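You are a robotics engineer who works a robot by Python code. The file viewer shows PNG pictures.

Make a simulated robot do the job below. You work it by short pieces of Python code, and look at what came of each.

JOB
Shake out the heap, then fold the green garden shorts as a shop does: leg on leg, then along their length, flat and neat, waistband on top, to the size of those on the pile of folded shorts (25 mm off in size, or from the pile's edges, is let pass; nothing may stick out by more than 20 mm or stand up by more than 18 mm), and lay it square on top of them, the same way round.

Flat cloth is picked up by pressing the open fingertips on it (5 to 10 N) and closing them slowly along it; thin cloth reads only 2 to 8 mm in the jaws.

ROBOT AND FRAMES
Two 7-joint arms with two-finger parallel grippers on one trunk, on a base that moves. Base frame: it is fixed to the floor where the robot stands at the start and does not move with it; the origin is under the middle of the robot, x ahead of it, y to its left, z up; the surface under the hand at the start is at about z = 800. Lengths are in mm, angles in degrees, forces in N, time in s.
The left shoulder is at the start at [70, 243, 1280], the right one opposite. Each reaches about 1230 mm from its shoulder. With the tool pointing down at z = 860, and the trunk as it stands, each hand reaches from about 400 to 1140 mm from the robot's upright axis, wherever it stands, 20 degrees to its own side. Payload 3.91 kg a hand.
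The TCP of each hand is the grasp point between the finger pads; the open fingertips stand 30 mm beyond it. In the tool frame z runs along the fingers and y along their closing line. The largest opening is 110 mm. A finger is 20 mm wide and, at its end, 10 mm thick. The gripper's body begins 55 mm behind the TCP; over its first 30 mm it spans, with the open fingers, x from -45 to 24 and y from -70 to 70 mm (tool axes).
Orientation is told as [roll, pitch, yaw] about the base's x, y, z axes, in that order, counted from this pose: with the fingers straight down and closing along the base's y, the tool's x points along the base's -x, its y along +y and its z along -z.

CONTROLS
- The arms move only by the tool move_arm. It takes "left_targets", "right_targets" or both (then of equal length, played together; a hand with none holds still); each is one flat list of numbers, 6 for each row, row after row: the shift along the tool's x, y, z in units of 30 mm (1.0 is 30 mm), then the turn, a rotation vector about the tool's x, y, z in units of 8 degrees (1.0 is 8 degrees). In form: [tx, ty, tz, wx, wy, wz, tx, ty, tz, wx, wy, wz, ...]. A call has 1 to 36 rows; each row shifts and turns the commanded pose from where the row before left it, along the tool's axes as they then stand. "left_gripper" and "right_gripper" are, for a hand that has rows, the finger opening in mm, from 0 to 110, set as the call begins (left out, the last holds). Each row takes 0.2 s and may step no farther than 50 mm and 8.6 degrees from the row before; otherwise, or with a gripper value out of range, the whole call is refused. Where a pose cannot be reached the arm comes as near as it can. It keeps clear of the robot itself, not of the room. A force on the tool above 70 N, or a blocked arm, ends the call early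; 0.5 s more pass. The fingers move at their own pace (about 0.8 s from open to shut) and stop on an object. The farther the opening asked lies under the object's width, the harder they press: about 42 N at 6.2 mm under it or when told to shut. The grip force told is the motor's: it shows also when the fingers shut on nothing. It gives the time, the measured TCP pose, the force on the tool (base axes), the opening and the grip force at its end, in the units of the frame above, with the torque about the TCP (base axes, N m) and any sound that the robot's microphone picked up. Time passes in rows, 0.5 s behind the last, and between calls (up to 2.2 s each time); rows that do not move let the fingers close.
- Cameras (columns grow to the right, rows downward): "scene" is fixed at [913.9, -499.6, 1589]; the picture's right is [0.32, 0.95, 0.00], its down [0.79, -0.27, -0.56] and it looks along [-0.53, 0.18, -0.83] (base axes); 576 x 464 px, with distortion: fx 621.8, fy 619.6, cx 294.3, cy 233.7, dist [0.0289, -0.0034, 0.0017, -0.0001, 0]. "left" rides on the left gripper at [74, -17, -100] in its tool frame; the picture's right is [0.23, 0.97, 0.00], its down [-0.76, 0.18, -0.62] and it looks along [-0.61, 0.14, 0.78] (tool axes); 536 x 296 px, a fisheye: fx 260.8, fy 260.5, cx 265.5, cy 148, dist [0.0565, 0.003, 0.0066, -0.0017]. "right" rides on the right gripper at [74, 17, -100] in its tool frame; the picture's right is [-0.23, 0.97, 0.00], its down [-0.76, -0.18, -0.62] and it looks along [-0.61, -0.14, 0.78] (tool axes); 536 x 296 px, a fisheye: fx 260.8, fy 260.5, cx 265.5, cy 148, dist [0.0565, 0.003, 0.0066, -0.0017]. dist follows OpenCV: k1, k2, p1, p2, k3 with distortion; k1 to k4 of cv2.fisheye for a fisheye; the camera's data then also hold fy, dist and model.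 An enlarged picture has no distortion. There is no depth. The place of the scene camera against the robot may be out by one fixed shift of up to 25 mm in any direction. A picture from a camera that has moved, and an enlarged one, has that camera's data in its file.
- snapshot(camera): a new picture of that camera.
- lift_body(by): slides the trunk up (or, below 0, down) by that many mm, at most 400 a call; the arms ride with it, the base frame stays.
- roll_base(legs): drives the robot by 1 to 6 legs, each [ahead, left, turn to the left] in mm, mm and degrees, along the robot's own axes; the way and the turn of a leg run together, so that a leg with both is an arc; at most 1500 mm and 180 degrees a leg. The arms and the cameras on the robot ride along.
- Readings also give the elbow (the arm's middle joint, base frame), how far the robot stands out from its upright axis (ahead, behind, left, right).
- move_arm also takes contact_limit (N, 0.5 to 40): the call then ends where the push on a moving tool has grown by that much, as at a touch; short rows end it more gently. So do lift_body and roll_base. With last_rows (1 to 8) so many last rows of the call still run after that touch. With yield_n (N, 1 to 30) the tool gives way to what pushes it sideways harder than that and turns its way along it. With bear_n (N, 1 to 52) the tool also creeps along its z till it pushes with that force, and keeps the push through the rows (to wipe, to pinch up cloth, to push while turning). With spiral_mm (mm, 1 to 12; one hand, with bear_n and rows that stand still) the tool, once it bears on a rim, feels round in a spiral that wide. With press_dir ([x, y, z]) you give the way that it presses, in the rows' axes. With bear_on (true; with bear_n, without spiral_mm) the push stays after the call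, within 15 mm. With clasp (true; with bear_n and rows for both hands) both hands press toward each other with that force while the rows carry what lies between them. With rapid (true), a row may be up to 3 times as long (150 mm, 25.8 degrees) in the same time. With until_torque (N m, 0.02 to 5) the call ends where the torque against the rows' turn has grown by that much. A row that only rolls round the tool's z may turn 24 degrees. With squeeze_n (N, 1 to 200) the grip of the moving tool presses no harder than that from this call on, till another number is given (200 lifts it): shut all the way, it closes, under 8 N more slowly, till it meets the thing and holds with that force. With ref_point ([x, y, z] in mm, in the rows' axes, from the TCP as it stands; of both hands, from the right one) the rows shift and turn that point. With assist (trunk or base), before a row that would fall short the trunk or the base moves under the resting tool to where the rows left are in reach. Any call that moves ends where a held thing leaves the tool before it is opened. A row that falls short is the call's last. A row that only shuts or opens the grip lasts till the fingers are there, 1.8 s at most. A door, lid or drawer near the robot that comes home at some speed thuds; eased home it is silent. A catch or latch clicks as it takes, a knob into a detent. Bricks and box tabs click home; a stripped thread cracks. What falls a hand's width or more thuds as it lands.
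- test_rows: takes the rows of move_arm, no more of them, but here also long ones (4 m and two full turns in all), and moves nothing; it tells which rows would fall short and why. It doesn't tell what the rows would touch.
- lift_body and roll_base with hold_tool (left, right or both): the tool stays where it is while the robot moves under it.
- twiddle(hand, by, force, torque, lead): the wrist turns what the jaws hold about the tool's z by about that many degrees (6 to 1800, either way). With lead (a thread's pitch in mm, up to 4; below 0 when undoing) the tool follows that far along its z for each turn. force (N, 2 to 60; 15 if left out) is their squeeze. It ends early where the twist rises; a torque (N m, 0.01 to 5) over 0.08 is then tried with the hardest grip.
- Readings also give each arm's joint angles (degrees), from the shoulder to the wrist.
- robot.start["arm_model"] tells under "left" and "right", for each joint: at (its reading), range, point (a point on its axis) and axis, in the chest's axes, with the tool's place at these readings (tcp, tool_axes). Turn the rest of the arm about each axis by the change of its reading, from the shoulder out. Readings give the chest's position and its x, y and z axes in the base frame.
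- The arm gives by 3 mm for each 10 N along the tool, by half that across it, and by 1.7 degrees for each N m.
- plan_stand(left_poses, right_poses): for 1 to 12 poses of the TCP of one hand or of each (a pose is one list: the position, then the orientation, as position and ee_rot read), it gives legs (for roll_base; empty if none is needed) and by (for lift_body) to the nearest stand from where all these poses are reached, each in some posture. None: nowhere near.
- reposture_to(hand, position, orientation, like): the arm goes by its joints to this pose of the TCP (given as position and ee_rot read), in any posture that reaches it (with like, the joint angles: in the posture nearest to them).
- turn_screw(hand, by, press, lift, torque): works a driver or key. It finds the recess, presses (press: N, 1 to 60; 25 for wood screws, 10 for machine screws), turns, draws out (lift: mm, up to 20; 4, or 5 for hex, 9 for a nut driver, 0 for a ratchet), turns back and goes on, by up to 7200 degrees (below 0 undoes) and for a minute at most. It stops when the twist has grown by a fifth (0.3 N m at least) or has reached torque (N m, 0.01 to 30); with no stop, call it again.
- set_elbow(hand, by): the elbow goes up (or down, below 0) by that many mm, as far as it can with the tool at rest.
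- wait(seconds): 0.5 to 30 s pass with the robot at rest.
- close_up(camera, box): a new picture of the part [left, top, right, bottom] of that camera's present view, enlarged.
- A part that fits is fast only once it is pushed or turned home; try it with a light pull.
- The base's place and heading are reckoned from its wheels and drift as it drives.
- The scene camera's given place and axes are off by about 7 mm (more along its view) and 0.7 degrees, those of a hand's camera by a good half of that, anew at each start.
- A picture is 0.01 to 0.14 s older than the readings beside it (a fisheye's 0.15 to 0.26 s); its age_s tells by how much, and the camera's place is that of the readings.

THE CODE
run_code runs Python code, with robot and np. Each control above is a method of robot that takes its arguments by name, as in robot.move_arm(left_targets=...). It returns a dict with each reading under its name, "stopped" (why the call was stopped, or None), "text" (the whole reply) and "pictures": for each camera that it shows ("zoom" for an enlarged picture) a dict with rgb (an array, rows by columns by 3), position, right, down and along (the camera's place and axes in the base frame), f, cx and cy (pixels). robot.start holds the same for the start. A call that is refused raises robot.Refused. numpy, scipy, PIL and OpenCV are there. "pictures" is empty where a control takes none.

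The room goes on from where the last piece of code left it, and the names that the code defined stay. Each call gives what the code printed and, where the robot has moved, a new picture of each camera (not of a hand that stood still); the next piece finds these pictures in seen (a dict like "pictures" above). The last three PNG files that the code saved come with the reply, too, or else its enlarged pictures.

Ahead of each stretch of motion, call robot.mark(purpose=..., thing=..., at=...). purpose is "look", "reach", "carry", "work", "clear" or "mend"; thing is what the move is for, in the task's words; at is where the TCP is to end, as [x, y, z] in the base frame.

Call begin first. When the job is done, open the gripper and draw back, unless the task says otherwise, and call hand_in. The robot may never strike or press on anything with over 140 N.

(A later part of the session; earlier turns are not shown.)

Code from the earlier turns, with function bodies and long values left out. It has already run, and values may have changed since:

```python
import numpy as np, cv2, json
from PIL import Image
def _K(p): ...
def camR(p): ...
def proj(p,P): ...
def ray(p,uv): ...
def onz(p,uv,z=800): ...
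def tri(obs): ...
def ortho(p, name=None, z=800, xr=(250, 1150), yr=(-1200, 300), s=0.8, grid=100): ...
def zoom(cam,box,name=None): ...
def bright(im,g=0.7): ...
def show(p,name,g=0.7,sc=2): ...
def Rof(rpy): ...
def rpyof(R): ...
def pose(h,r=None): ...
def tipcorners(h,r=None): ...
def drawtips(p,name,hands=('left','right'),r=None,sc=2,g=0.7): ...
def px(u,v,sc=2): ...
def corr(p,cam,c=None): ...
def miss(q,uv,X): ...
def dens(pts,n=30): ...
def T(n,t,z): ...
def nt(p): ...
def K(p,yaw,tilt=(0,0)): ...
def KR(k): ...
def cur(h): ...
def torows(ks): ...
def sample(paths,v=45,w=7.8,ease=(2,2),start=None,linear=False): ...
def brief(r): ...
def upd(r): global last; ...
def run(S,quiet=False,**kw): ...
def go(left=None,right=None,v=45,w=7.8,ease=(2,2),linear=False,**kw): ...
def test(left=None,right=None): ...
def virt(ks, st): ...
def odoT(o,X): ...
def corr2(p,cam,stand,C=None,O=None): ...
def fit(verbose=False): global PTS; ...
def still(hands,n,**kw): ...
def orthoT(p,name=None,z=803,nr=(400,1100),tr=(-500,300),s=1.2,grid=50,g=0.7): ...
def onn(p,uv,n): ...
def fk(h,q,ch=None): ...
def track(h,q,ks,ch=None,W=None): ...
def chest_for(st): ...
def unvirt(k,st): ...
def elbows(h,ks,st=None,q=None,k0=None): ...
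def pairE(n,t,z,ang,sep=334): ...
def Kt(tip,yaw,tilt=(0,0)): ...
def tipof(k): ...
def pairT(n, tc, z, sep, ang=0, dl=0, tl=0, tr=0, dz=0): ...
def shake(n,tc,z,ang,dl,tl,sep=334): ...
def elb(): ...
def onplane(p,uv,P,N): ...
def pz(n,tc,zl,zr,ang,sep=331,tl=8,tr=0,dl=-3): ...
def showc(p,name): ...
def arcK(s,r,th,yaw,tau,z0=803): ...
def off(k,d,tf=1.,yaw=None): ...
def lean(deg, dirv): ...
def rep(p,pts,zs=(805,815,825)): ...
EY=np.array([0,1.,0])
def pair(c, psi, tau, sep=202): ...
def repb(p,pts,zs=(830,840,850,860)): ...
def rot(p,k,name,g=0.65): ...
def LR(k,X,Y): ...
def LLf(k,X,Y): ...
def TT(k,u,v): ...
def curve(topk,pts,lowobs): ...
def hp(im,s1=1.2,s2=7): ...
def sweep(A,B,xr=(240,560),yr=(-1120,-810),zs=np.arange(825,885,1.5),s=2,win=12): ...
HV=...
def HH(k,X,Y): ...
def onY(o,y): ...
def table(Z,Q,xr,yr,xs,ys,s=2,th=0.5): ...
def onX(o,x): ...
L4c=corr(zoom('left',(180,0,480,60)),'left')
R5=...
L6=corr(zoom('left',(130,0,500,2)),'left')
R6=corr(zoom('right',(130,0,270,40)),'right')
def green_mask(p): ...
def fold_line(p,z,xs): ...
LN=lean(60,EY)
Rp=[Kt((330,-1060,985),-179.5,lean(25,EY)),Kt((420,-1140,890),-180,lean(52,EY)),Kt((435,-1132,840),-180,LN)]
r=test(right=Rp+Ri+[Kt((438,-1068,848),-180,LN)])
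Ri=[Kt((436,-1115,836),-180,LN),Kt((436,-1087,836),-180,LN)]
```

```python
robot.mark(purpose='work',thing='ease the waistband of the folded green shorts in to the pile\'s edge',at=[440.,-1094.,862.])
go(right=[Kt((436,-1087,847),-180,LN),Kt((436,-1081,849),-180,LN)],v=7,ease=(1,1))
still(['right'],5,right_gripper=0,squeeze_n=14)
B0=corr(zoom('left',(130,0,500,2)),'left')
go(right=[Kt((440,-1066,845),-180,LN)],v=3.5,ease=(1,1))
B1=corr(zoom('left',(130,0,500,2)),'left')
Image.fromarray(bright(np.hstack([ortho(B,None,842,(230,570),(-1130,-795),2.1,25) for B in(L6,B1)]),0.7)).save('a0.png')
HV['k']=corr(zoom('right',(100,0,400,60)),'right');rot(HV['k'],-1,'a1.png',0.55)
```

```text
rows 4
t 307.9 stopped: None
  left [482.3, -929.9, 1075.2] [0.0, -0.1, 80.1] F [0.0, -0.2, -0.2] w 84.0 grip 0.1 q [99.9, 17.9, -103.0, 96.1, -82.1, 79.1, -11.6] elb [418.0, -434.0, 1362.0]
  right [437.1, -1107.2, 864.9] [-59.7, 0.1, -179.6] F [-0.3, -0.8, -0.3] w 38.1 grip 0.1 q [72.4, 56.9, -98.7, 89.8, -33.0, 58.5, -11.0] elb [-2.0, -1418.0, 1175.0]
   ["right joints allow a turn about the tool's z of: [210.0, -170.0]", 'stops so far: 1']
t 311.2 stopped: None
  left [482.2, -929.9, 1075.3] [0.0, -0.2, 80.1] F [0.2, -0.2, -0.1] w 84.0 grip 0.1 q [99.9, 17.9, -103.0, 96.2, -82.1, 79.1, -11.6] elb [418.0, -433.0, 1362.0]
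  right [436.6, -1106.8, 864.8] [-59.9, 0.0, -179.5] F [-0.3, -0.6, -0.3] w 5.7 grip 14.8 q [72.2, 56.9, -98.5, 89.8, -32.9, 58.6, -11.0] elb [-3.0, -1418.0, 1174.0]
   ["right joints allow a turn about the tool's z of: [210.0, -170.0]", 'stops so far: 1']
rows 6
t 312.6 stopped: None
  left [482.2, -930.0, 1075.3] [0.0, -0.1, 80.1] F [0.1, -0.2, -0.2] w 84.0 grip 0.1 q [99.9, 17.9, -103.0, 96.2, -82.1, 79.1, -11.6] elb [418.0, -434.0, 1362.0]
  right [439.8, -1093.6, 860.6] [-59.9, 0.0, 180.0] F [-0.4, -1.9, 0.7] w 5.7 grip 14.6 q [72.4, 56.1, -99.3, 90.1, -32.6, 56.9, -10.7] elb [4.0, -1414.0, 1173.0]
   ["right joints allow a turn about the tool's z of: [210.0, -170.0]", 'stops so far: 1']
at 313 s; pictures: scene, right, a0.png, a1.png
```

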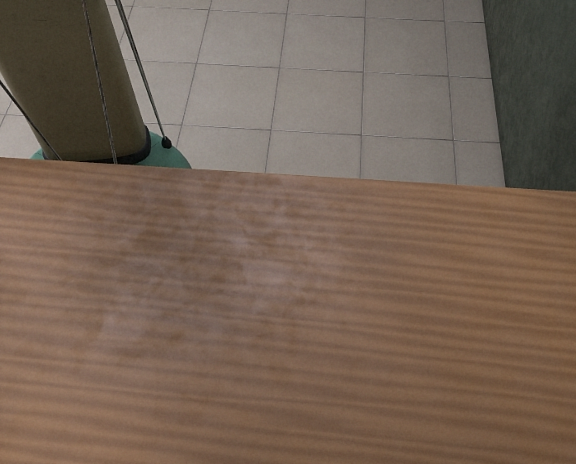

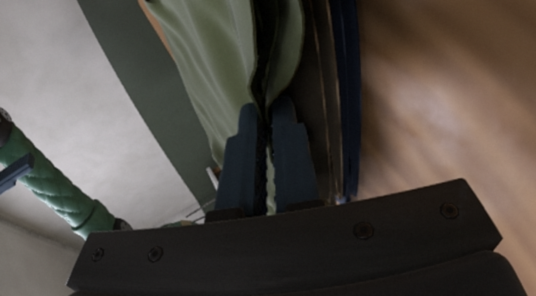

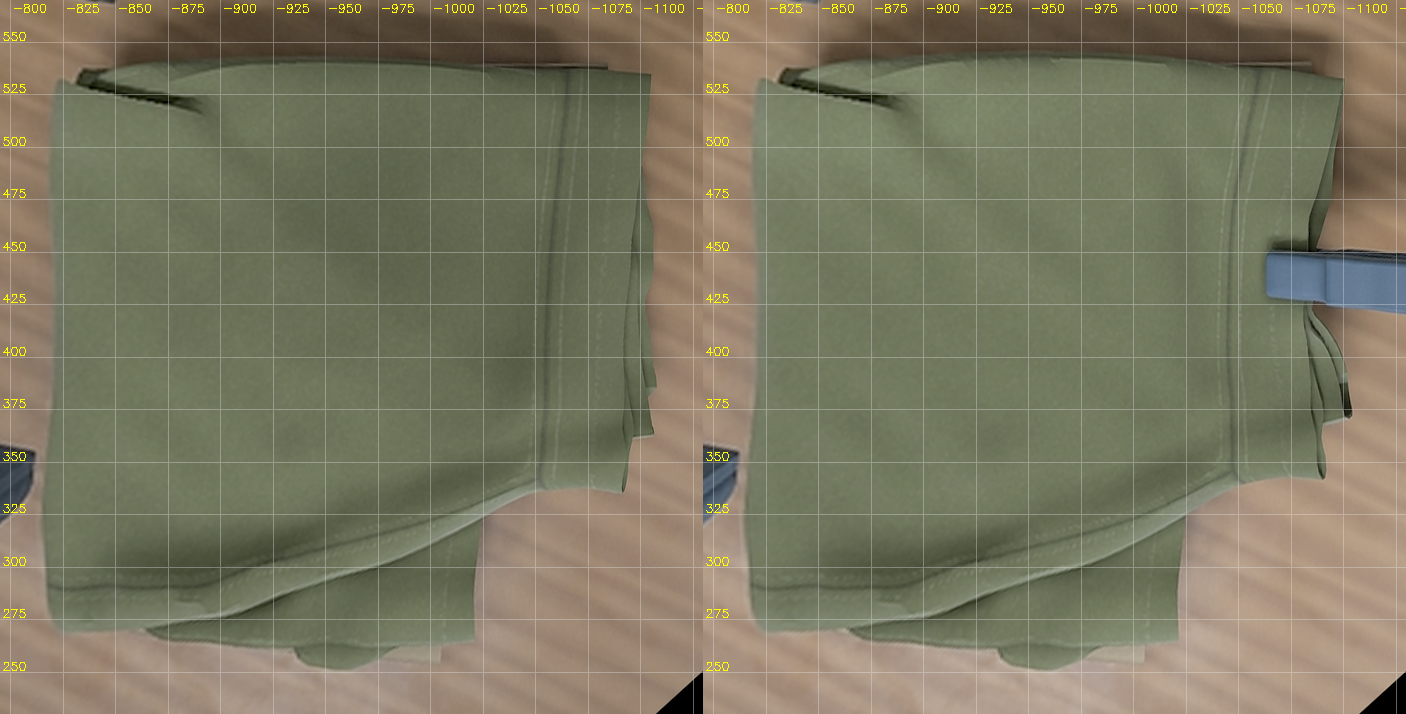

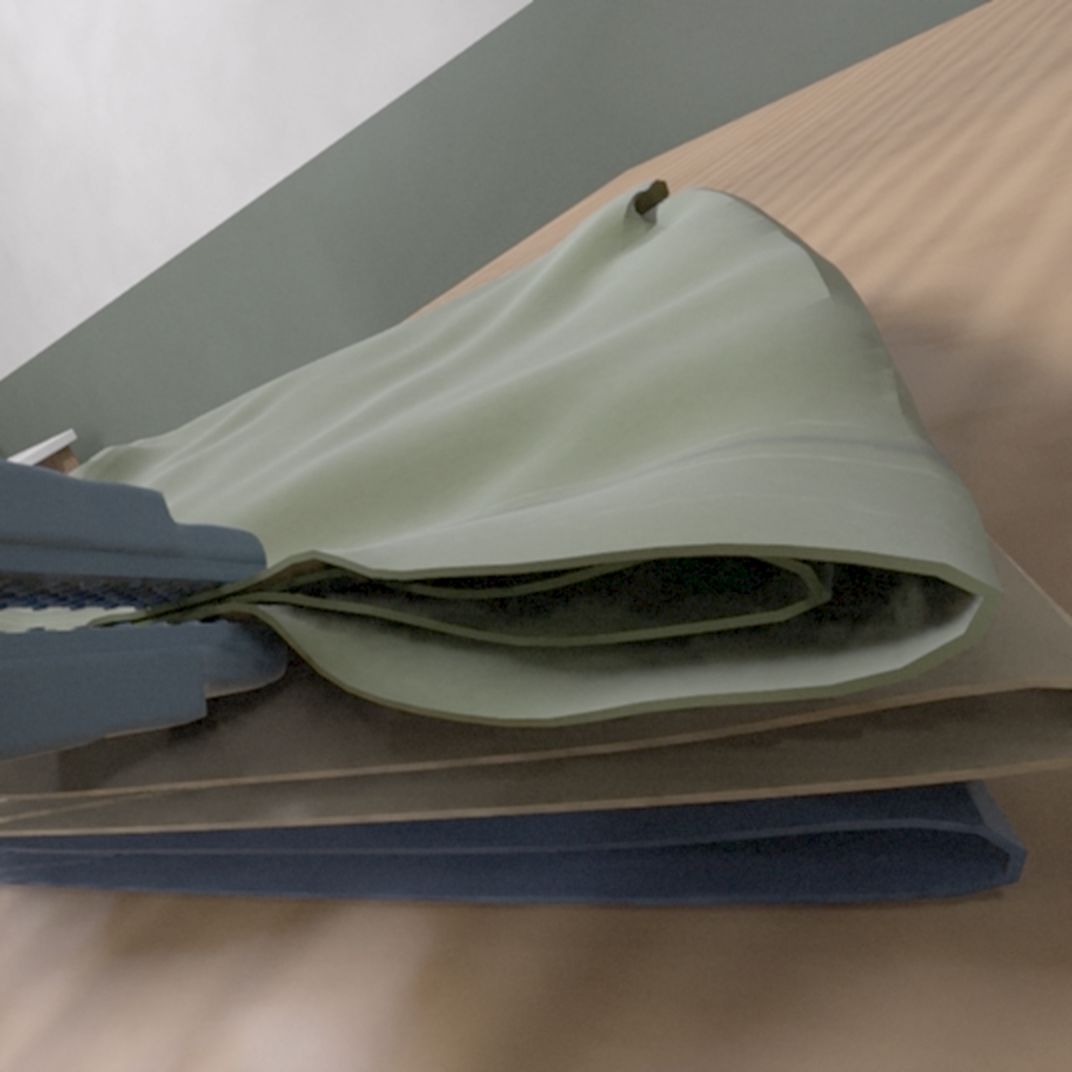

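```python
go(right=[Kt((440,-1057,846),-180,LN)],v=3,ease=(1,1))
B2=corr(zoom('left',(130,0,500,2)),'left')
Image.fromarray(bright(np.hstack([ortho(B,None,845,(230,570),(-1130,-795),2.1,25) for B in(B1,B2)]),0.7)).save('a0.png')
HV['k']=corr(zoom('right',(100,0,400,60)),'right');rot(HV['k'],-1,'a1.png',0.55)
```

```text
rows 5
t 313.9 stopped: None
  left [482.2, -929.9, 1075.2] [0.0, -0.1, 80.1] F [0.1, -0.3, -0.1] w 84.0 grip 0.0 q [99.9, 17.8, -103.0, 96.1, -82.1, 79.1, -11.6] elb [418.0, -434.0, 1362.0]
  right [440.2, -1082.0, 861.2] [-60.0, 0.0, -180.0] F [-0.5, -1.8, 1.7] w 5.7 grip 14.7 q [72.3, 55.6, -99.3, 90.8, -32.9, 56.0, -10.1] elb [8.0, -1412.0, 1172.0]
   ["right joints allow a turn about the tool's z of: [210.0, -170.0]", 'stops so far: 1']
at 314 s; pictures: scene, right, a0.png, a1.png
```

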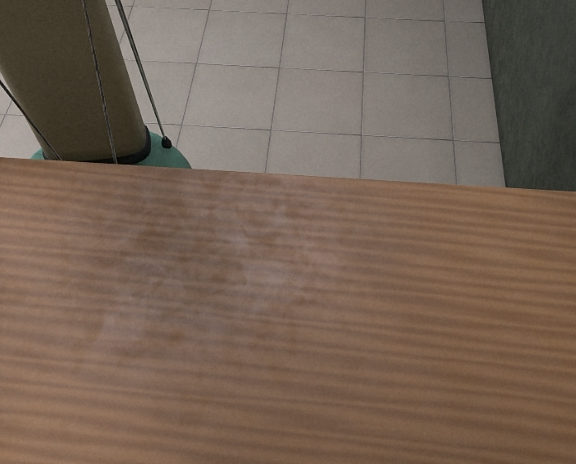

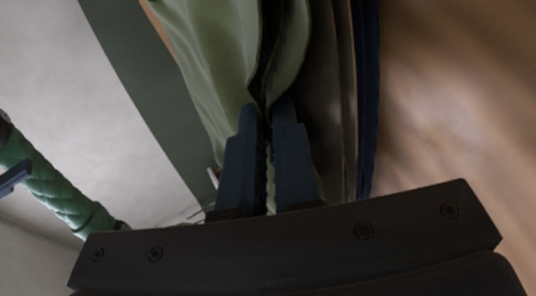

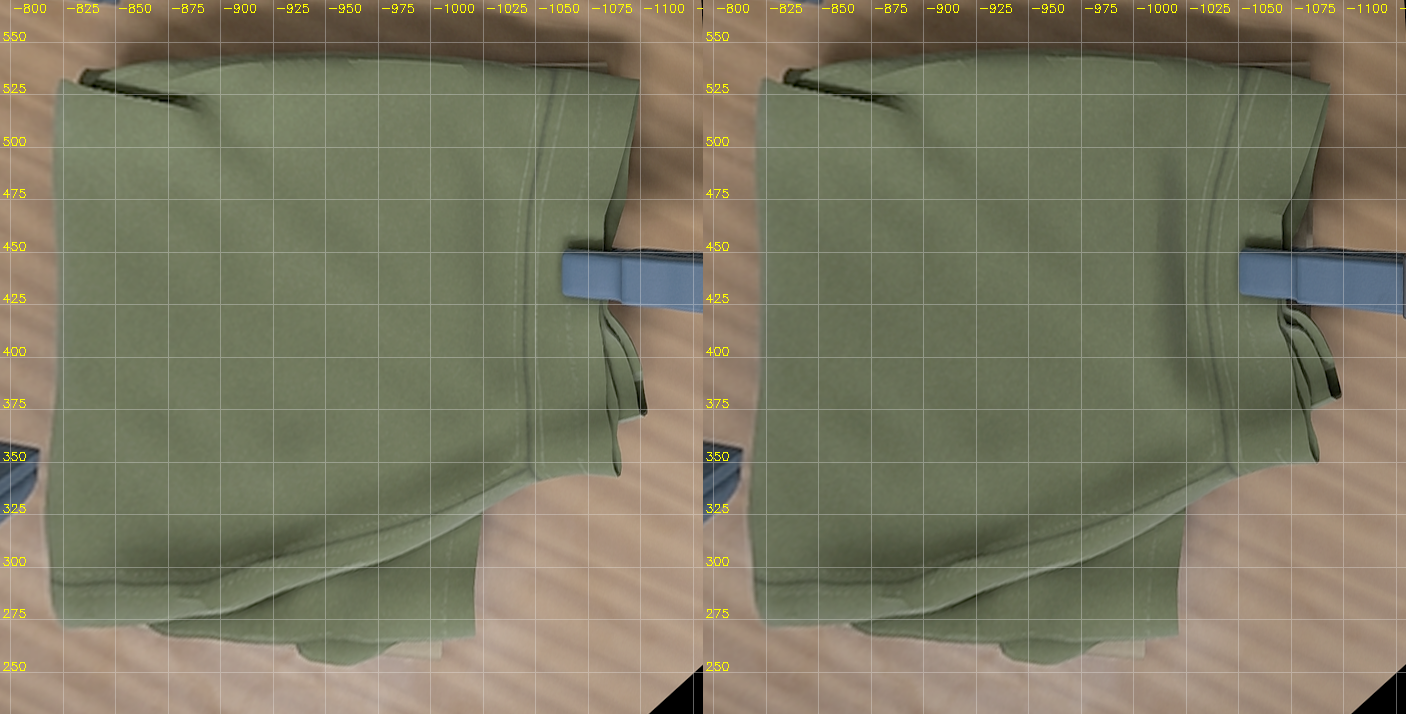

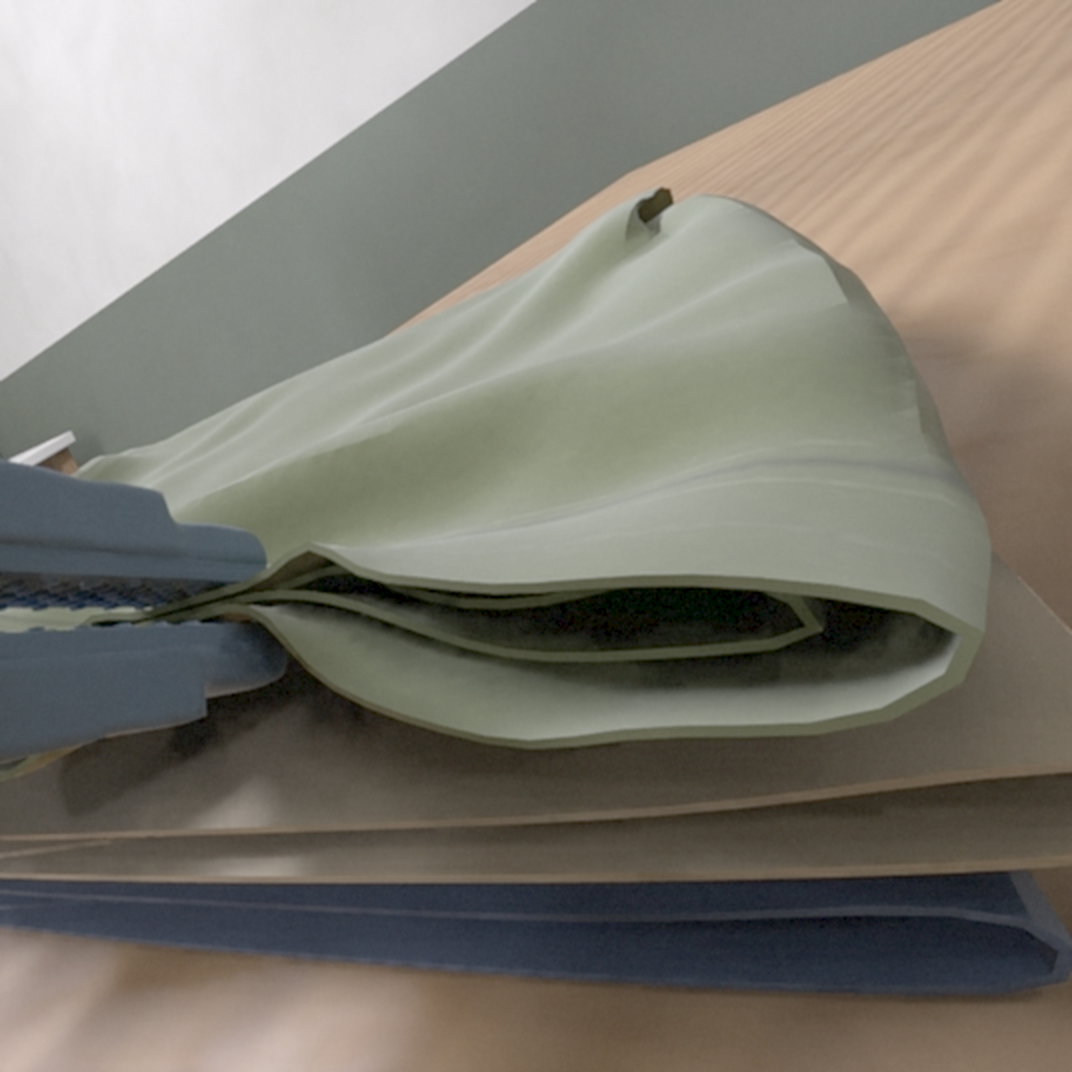

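```python
import inspect
print(cur('right'), cur('left'))
```

```text
[ 4.40200000e+02 -1.08200000e+03  8.61200000e+02  6.00000000e+01
  7.34788079e-15 -1.80000000e+02] [ 4.82200000e+02 -9.29900000e+02  1.07520000e+03  9.85109326e-02
 -1.71929100e-02  8.01000000e+01]
at 314 s; pictures: none, as the robot has not moved
```

```python
pL=zoom('left',(130,0,500,296))
print(pL['rgb'].shape, pL['position'], pL['along'])
im=ortho(pL,None,846,(200,600),(-1160,-780),2.5,50)
Image.fromarray(bright(im,0.65)).save('a.png')
pR=robot.snapshot(camera='right')['pictures']['right']
Image.fromarray(bright(pR['rgb'],0.65)).resize((1072,592),Image.LANCZOS).save('b.png')
Image.fromarray(bright(pL['rgb'],0.65)).save('c.png')
```

```text
(536, 536, 3) [  486.1 -1005.   1175.7] [-0.0343  0.6243 -0.7804]
at 314 s; pictures: a.png, b.png, c.png
```

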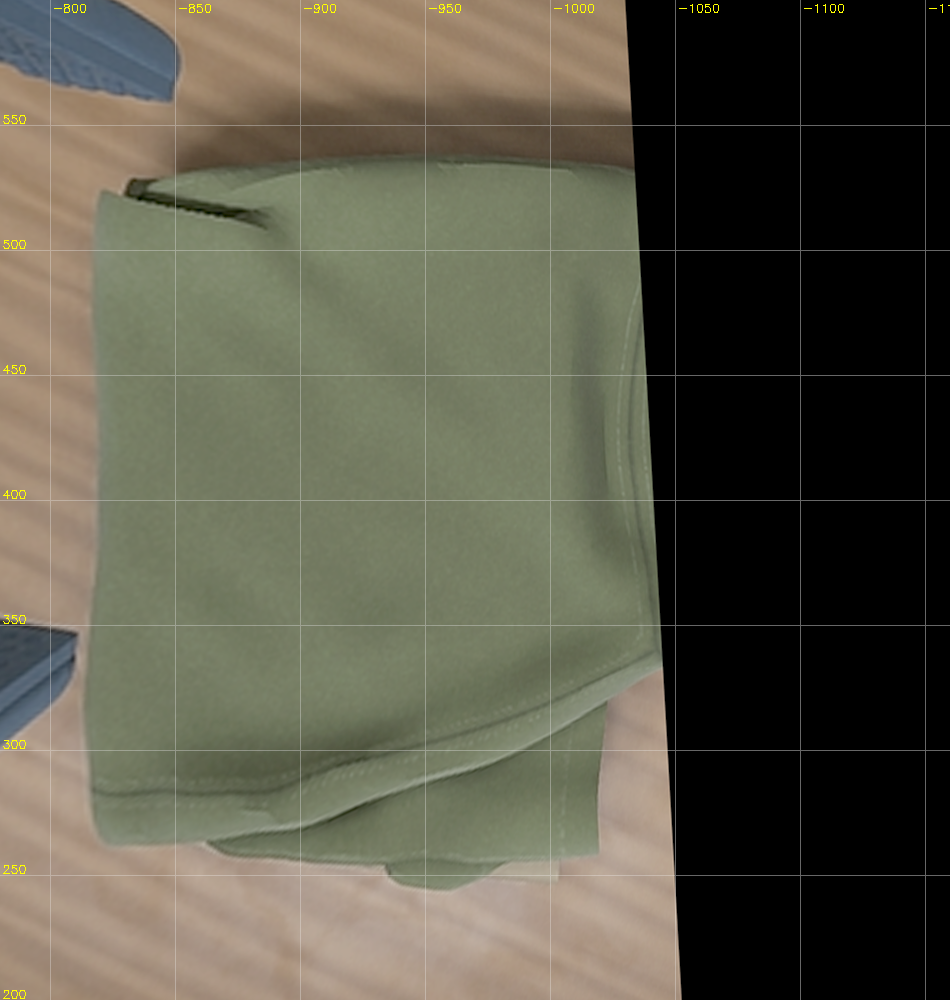

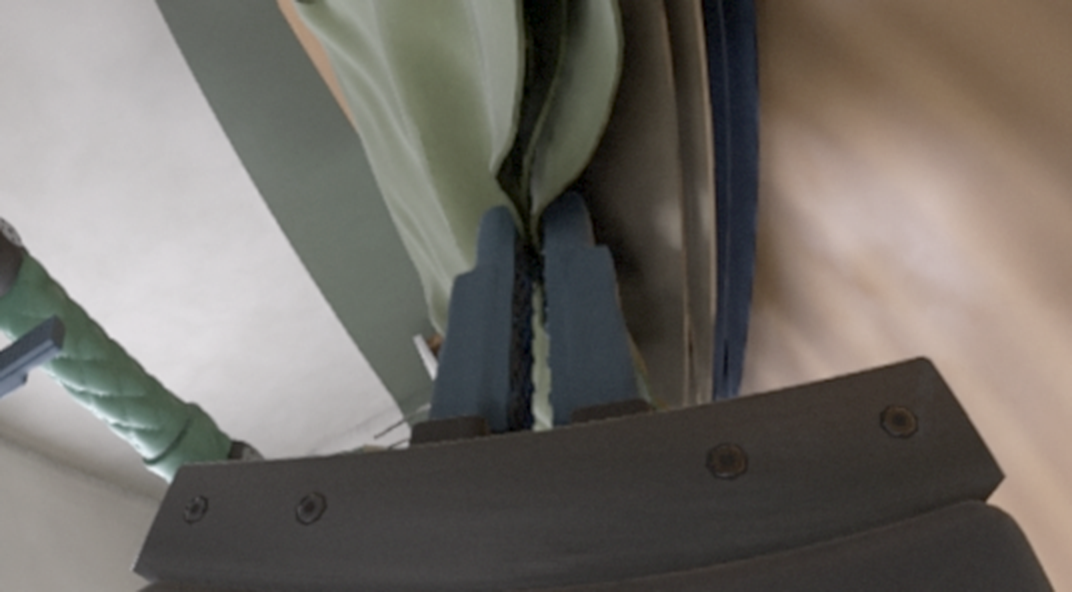

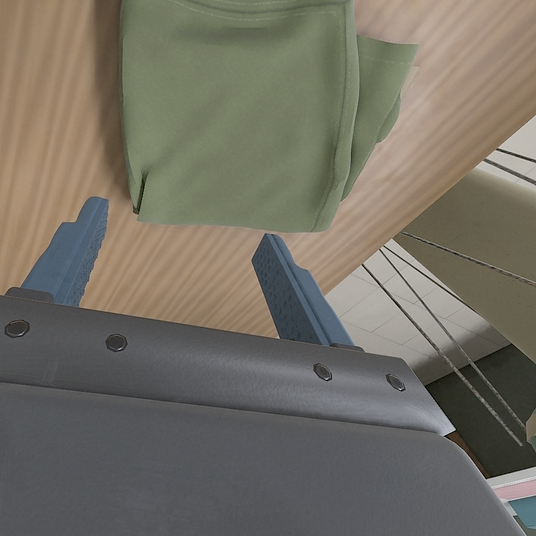

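```python
pL=zoom('left',(130,0,500,2))
im=ortho(pL,None,846,(200,600),(-1160,-780),2.5,50)
Image.fromarray(bright(im,0.65)).save('a.png')
pL0=pL
```

```text
at 314 s; pictures: a.png
```

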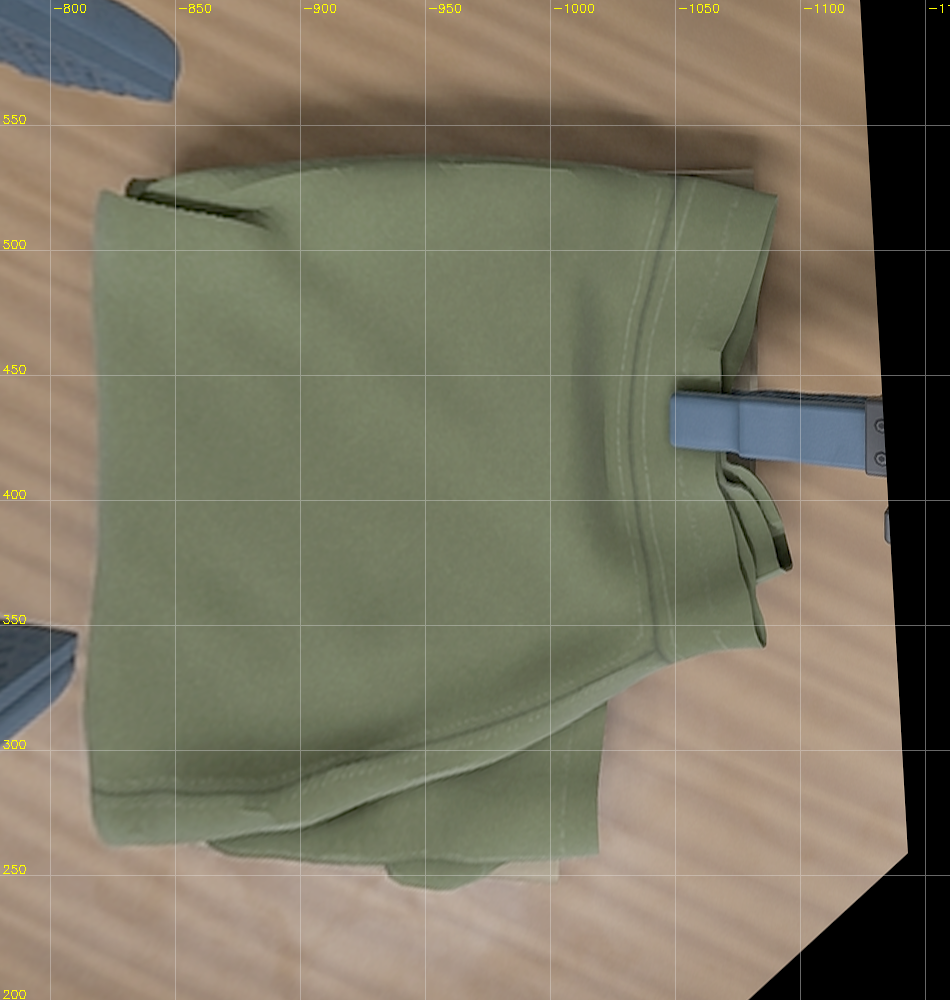

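```python
LN=lean(60,EY)
robot.mark(purpose='clear',thing='green garden shorts waistband',at=[440,-1150,905])
k1=Kt([440,-1058,849],-180,LN)
r=go(right=[k1,k1],v=3,right_gripper=14,squeeze_n=200) if False else None
r=go(right=[k1],v=2,right_gripper=14,squeeze_n=200)
print(r['text'][:600])
```

```text
rows 4
t 315.5 stopped: None
  left [482.3, -929.9, 1075.3] [0.0, -0.1, 80.1] F [0.1, -0.2, -0.1] w 84.0 grip 0.1 q [99.9, 17.9, -103.0, 96.1, -82.1, 79.1, -11.6] elb [418.0, -434.0, 1362.0]
  right [440.0, -1084.0, 863.6] [-60.1, 0.0, 179.5] F [-0.4, -0.8, -0.6] w 13.8 grip 0.3 q [72.3, 56.0, -99.2, 91.1, -32.8, 55.7, -9.8] elb [5.0, -1414.0, 1173.0]
   ["right joints allow a turn about the tool's z of: [210.0, -180.0]", 'stops so far: 1']
time: 315.5
left_position: [482.3, -929.9, 1075.3]
left_ee_rot: [0.0, -0.1, 80.1]
left_contact_force: [0.1, -0.2, -0.1]
left_torque: [0.02, 0.01, 0.0]
left_gripper_width: 84.0
left_finger_force: 0.1
left_joint angles: [99.9, 17.9, -103.0, 96.1, -82.1, 79.1, -11.6]
left_elbow: [418.0, -434.0, 1362.0]
right_position: [440.0, -1084.0, 863.6]
right_ee_rot: [-60.1, 0.0, 179.5]
right_contact_force: [-0.4, -0.8, -0.6]
right_torque: [0.14, -0.03, -0.04]
right_gripper_width: 13.8
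right_finger_force: 0.3
right_joint angles: [72.3, 56.0, -99.2, 91.1, -32.8, 55.7, -9.8]
right_elbow: [5.0, -1414.0, 1173.0]
at 316 s; pictures: scene, right
```

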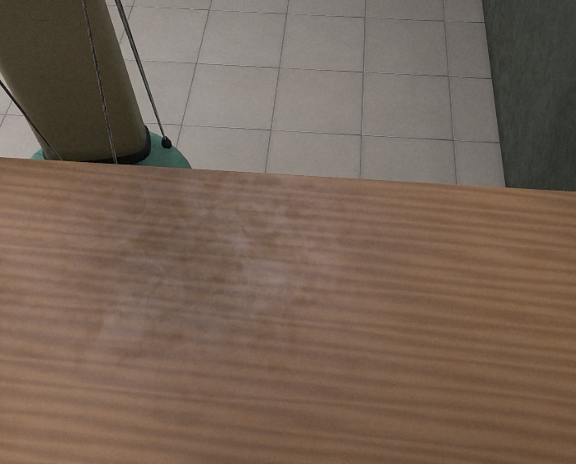

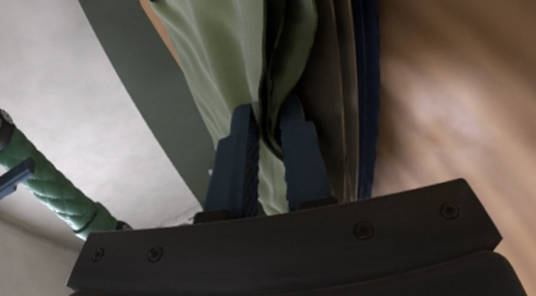

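```python
pL=corr(zoom('left',(130,0,500,2)),'left')
im0=ortho(pL,None,846,(200,600),(-1160,-780),2.5,50)
r=go(right=[Kt([440,-1085,849],-180,LN),Kt([440,-1115,853],-180,LN),Kt([440,-1140,870],-180,LN)],v=10)
pL=corr(zoom('left',(130,0,500,2)),'left')
im=ortho(pL,None,846,(200,600),(-1160,-780),2.5,50)
Image.fromarray(bright(im0,0.65)).save('a.png')
Image.fromarray(bright(im,0.65)).save('b.png')
pR=robot.snapshot(camera='right')['pictures']['right']
Image.fromarray(bright(pR['rgb'],0.65)).resize((1072,592),Image.LANCZOS).save('c.png')
```

```text
rows 11
t 318.1 stopped: None
  left [482.2, -929.8, 1075.3] [0.0, -0.1, 80.1] F [0.2, 0.0, -0.2] w 84.0 grip 0.0 q [99.9, 17.9, -103.0, 96.2, -82.1, 79.1, -11.6] elb [418.0, -433.0, 1362.0]
  right [439.6, -1165.7, 885.2] [-59.7, 0.2, -180.0] F [-0.1, -0.6, -0.3] w 13.5 grip 0.0 q [73.8, 59.1, -98.5, 86.3, -31.6, 63.8, -12.9] elb [-18.1, -1427.0, 1189.0]
   ["right joints allow a turn about the tool's z of: [210.0, -170.0]", 'stops so far: 1']
at 318 s; pictures: scene, right, a.png, b.png, c.png
```

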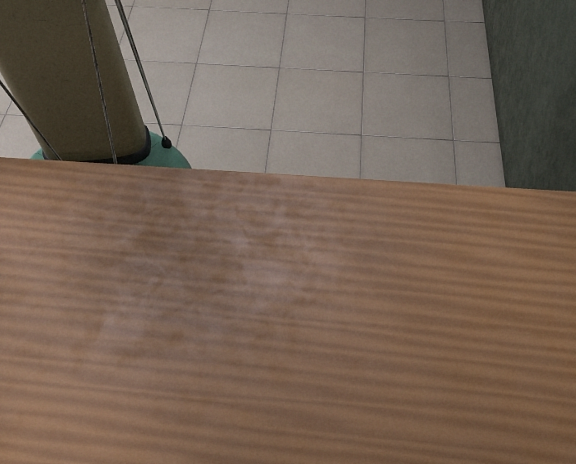

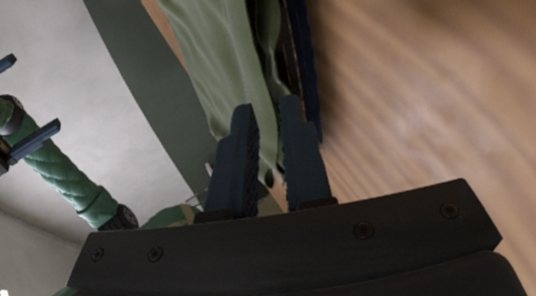

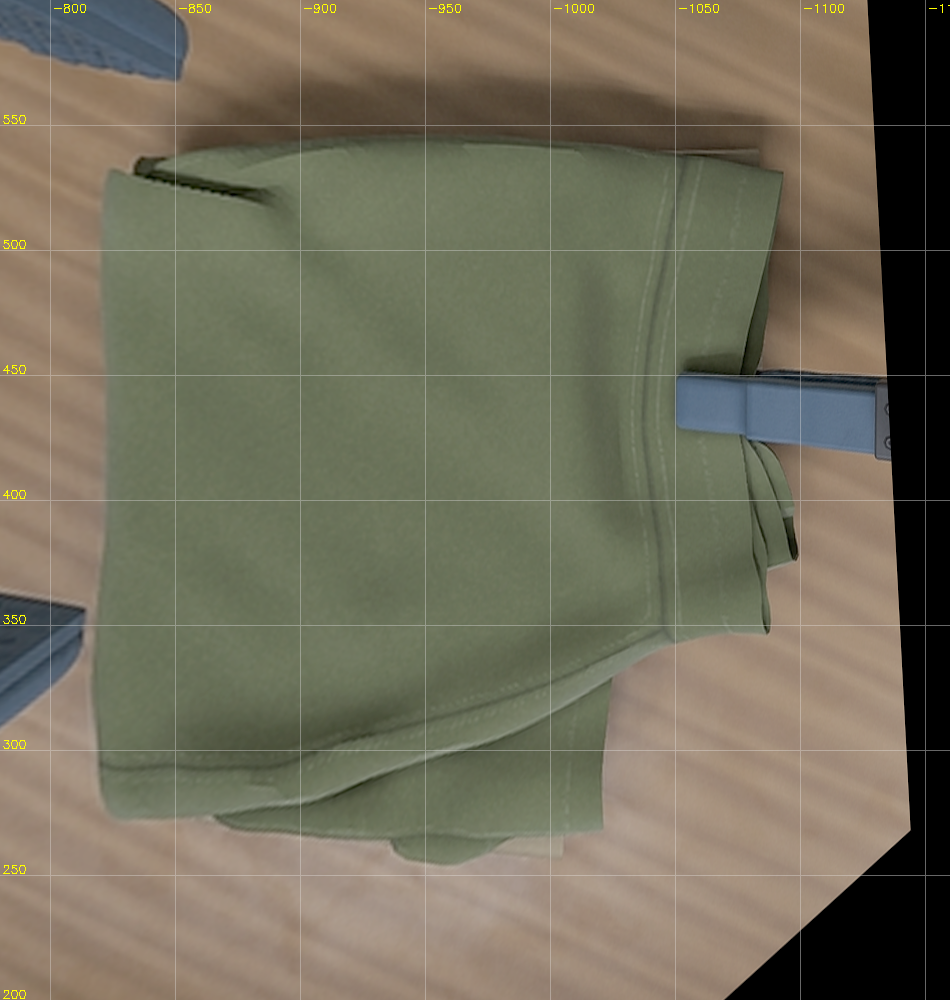

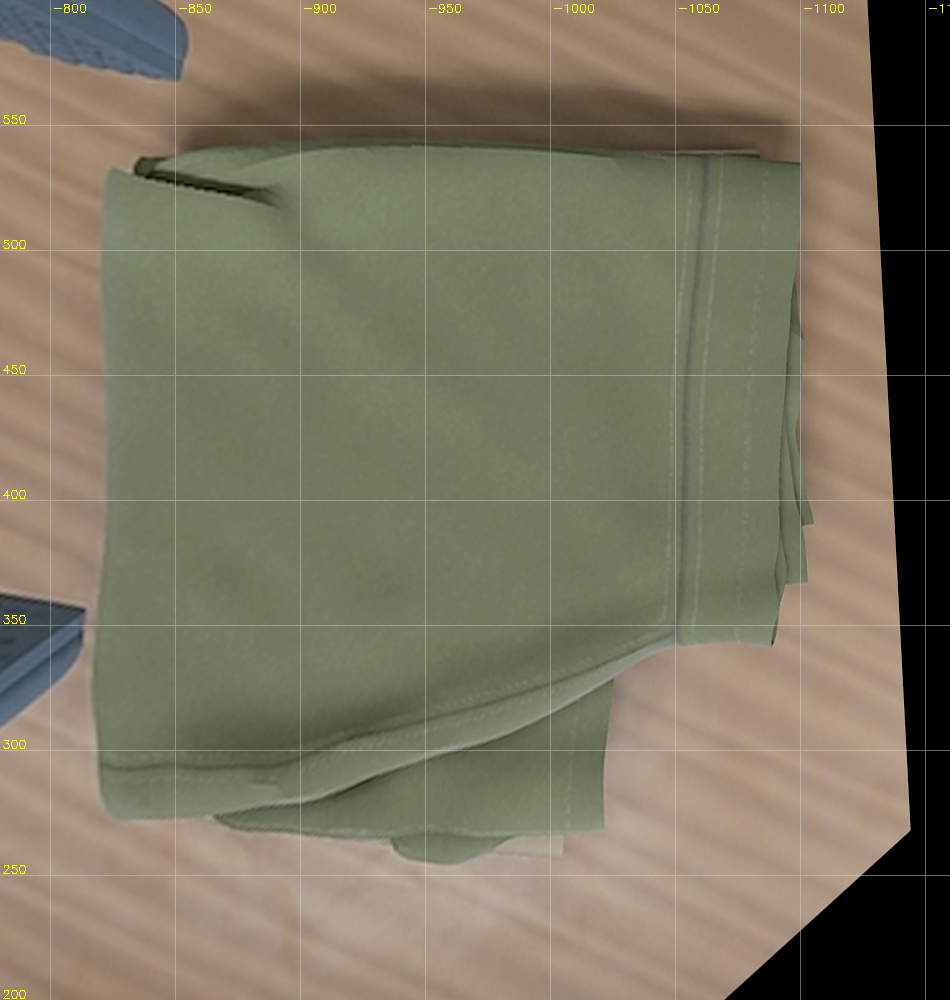

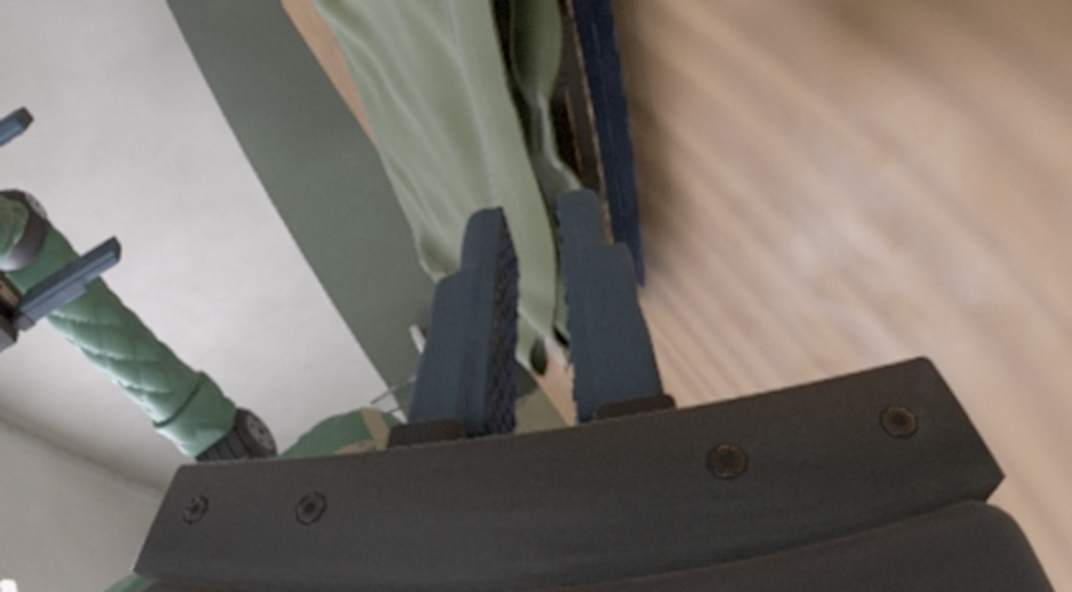

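```python
A1=corr(zoom('left',(130,0,500,2)),'left')
pR1=corr(zoom('right',(120,0,380,200)),'right')
print(pR1['position'],pR1['along'],pR1['rgb'].shape)
rot(pR1,1,'a.png')
pR2=corr(zoom('right',(150,0,350,2)),'right')
rot(pR2,1,'b.png')
pR3=corr(zoom('right',(220,120,330,210)),'right')
rot(pR3,1,'c.png')
```

```text
[  513.01127794 -1252.34754638   919.54044601] [-0.60569634  0.74570334 -0.27759408] (536, 536, 3)
at 318 s; pictures: a.png, b.png, c.png
```

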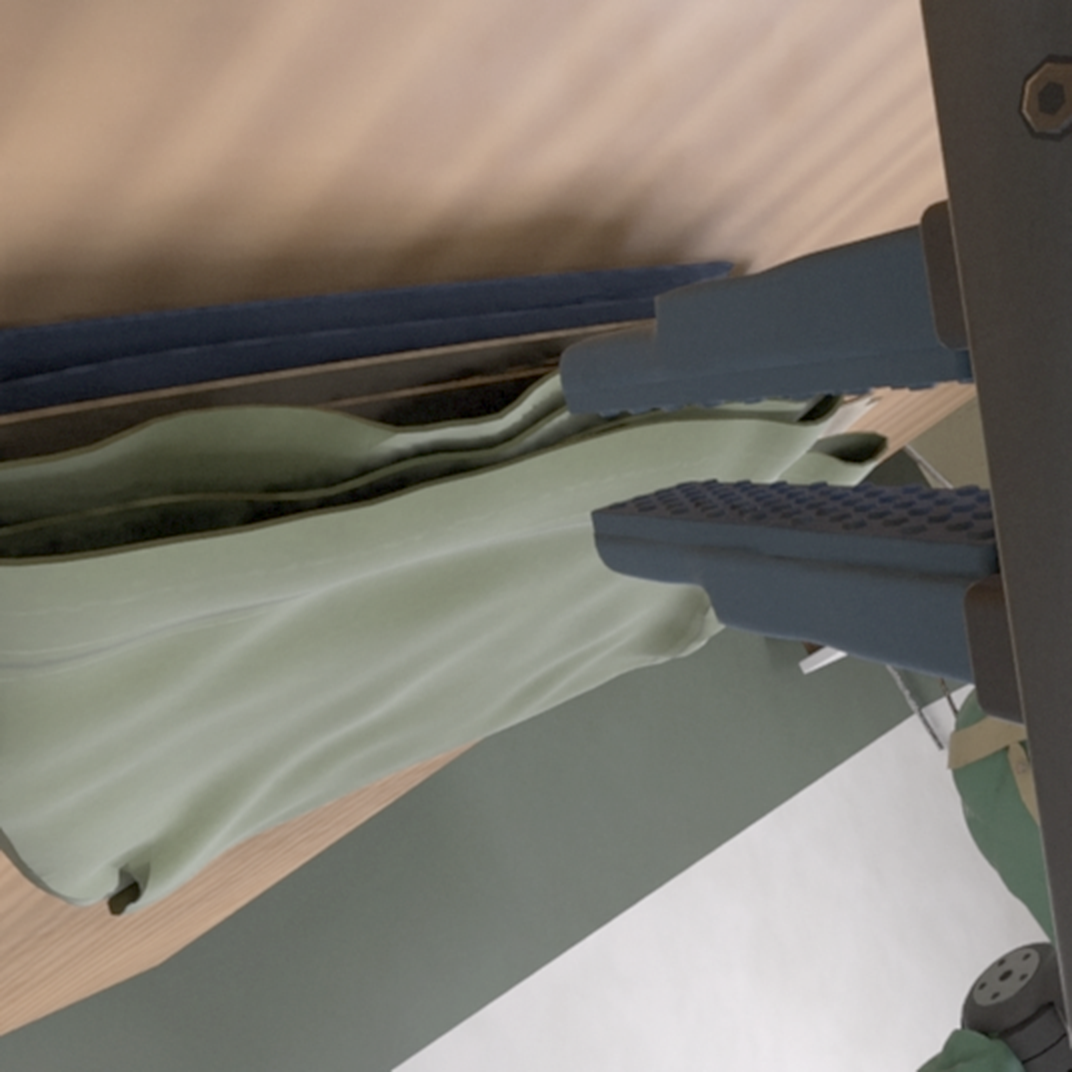

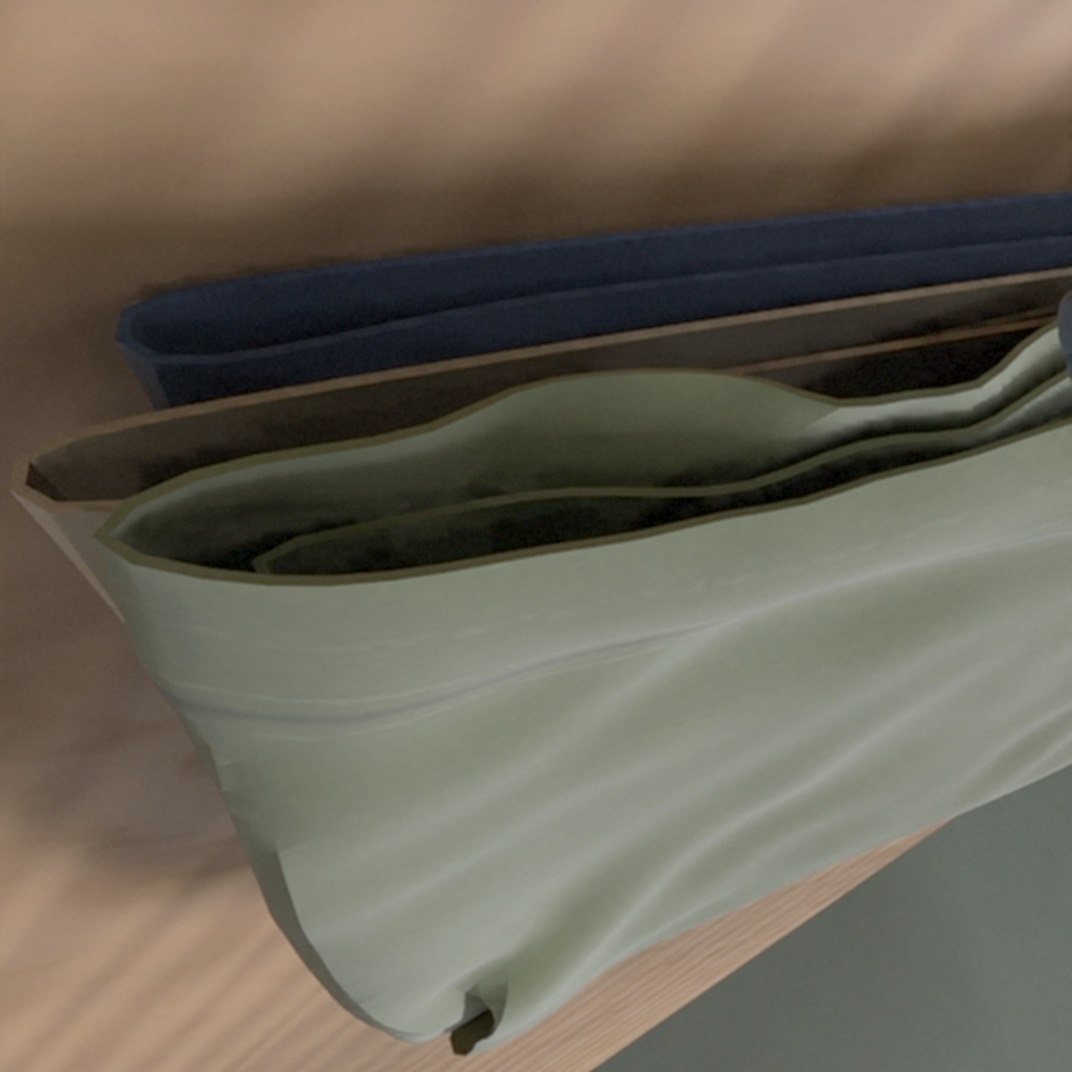

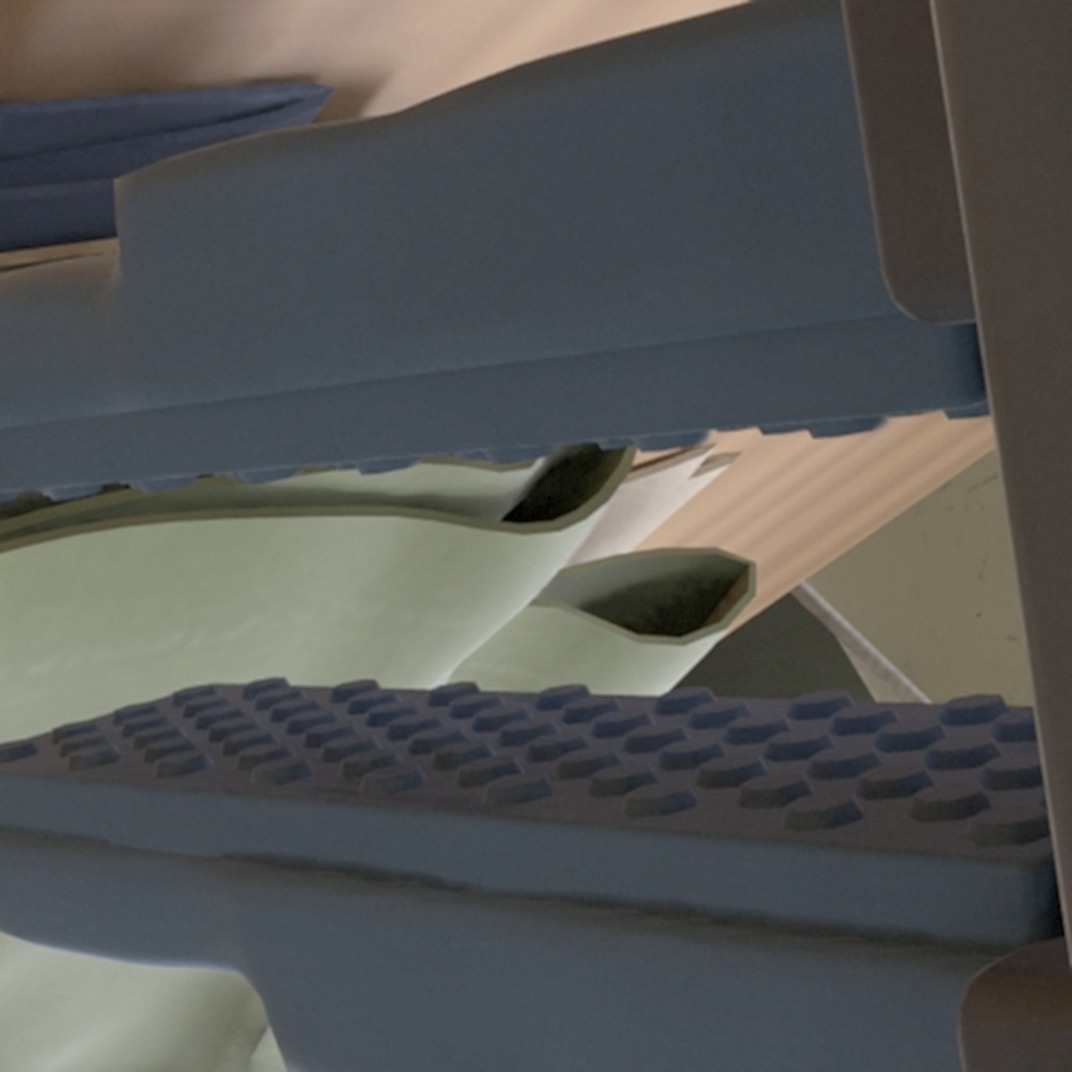

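```python
def orthoV(p,axis,val,hr,zr=(795,885),s=5,name=None,grid=10,g=0.65):
    W=int(abs(hr[1]-hr[0])*s);H=int((zr[1]-zr[0])*s);sg=np.sign(hr[1]-hr[0])
    jj,ii=np.meshgrid(np.arange(W),np.arange(H));h=hr[0]+sg*jj/s;z=zr[1]-ii/s
    P=np.stack([h,np.full(h.shape,val,float),z],-1) if axis=='y' else np.stack([np.full(h.shape,val,float),h,z],-1)
    uv=proj(p,P).reshape(H,W,2).astype(np.float32)
    im=bright(cv2.remap(np.ascontiguousarray(p['rgb']),uv[...,0],uv[...,1],cv2.INTER_CUBIC),g).copy();ov=im.copy()
    for zz in range(int(np.ceil(zr[0]/grid))*grid,zr[1],grid):
        i=int((zr[1]-zz)*s);cv2.line(ov,(0,i),(W,i),(255,255,255),1)
        for m in (im,ov):cv2.putText(m,str(zz),(2,i-2),0,0.4,(255,255,0),1)
    for hh in range(int(np.ceil(min(hr)/20))*20,int(max(hr)),20):
        j=int((hh-hr[0])*sg*s);cv2.line(ov,(j,0),(j,H),(255,255,255),1)
        for m in (im,ov):cv2.putText(m,str(hh),(j+2,12),0,0.4,(255,255,0),1)
    im=cv2.addWeighted(ov,0.25,im,0.75,0)
    if name: Image.fromarray(im).save(name)
    return im
a=orthoV(pR2,'y',-1098,(360,560)); b=orthoV(pR2,'y',-840,(360,560))
Image.fromarray(np.vstack([a,b])).save('a.png')
a=orthoV(pR1,'y',-1098,(320,520)); b=orthoV(pR1,'y',-835,(240,440))
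Image.fromarray(np.vstack([a,b])).save('b.png')
```

```text
at 318 s; pictures: a.png, b.png
```

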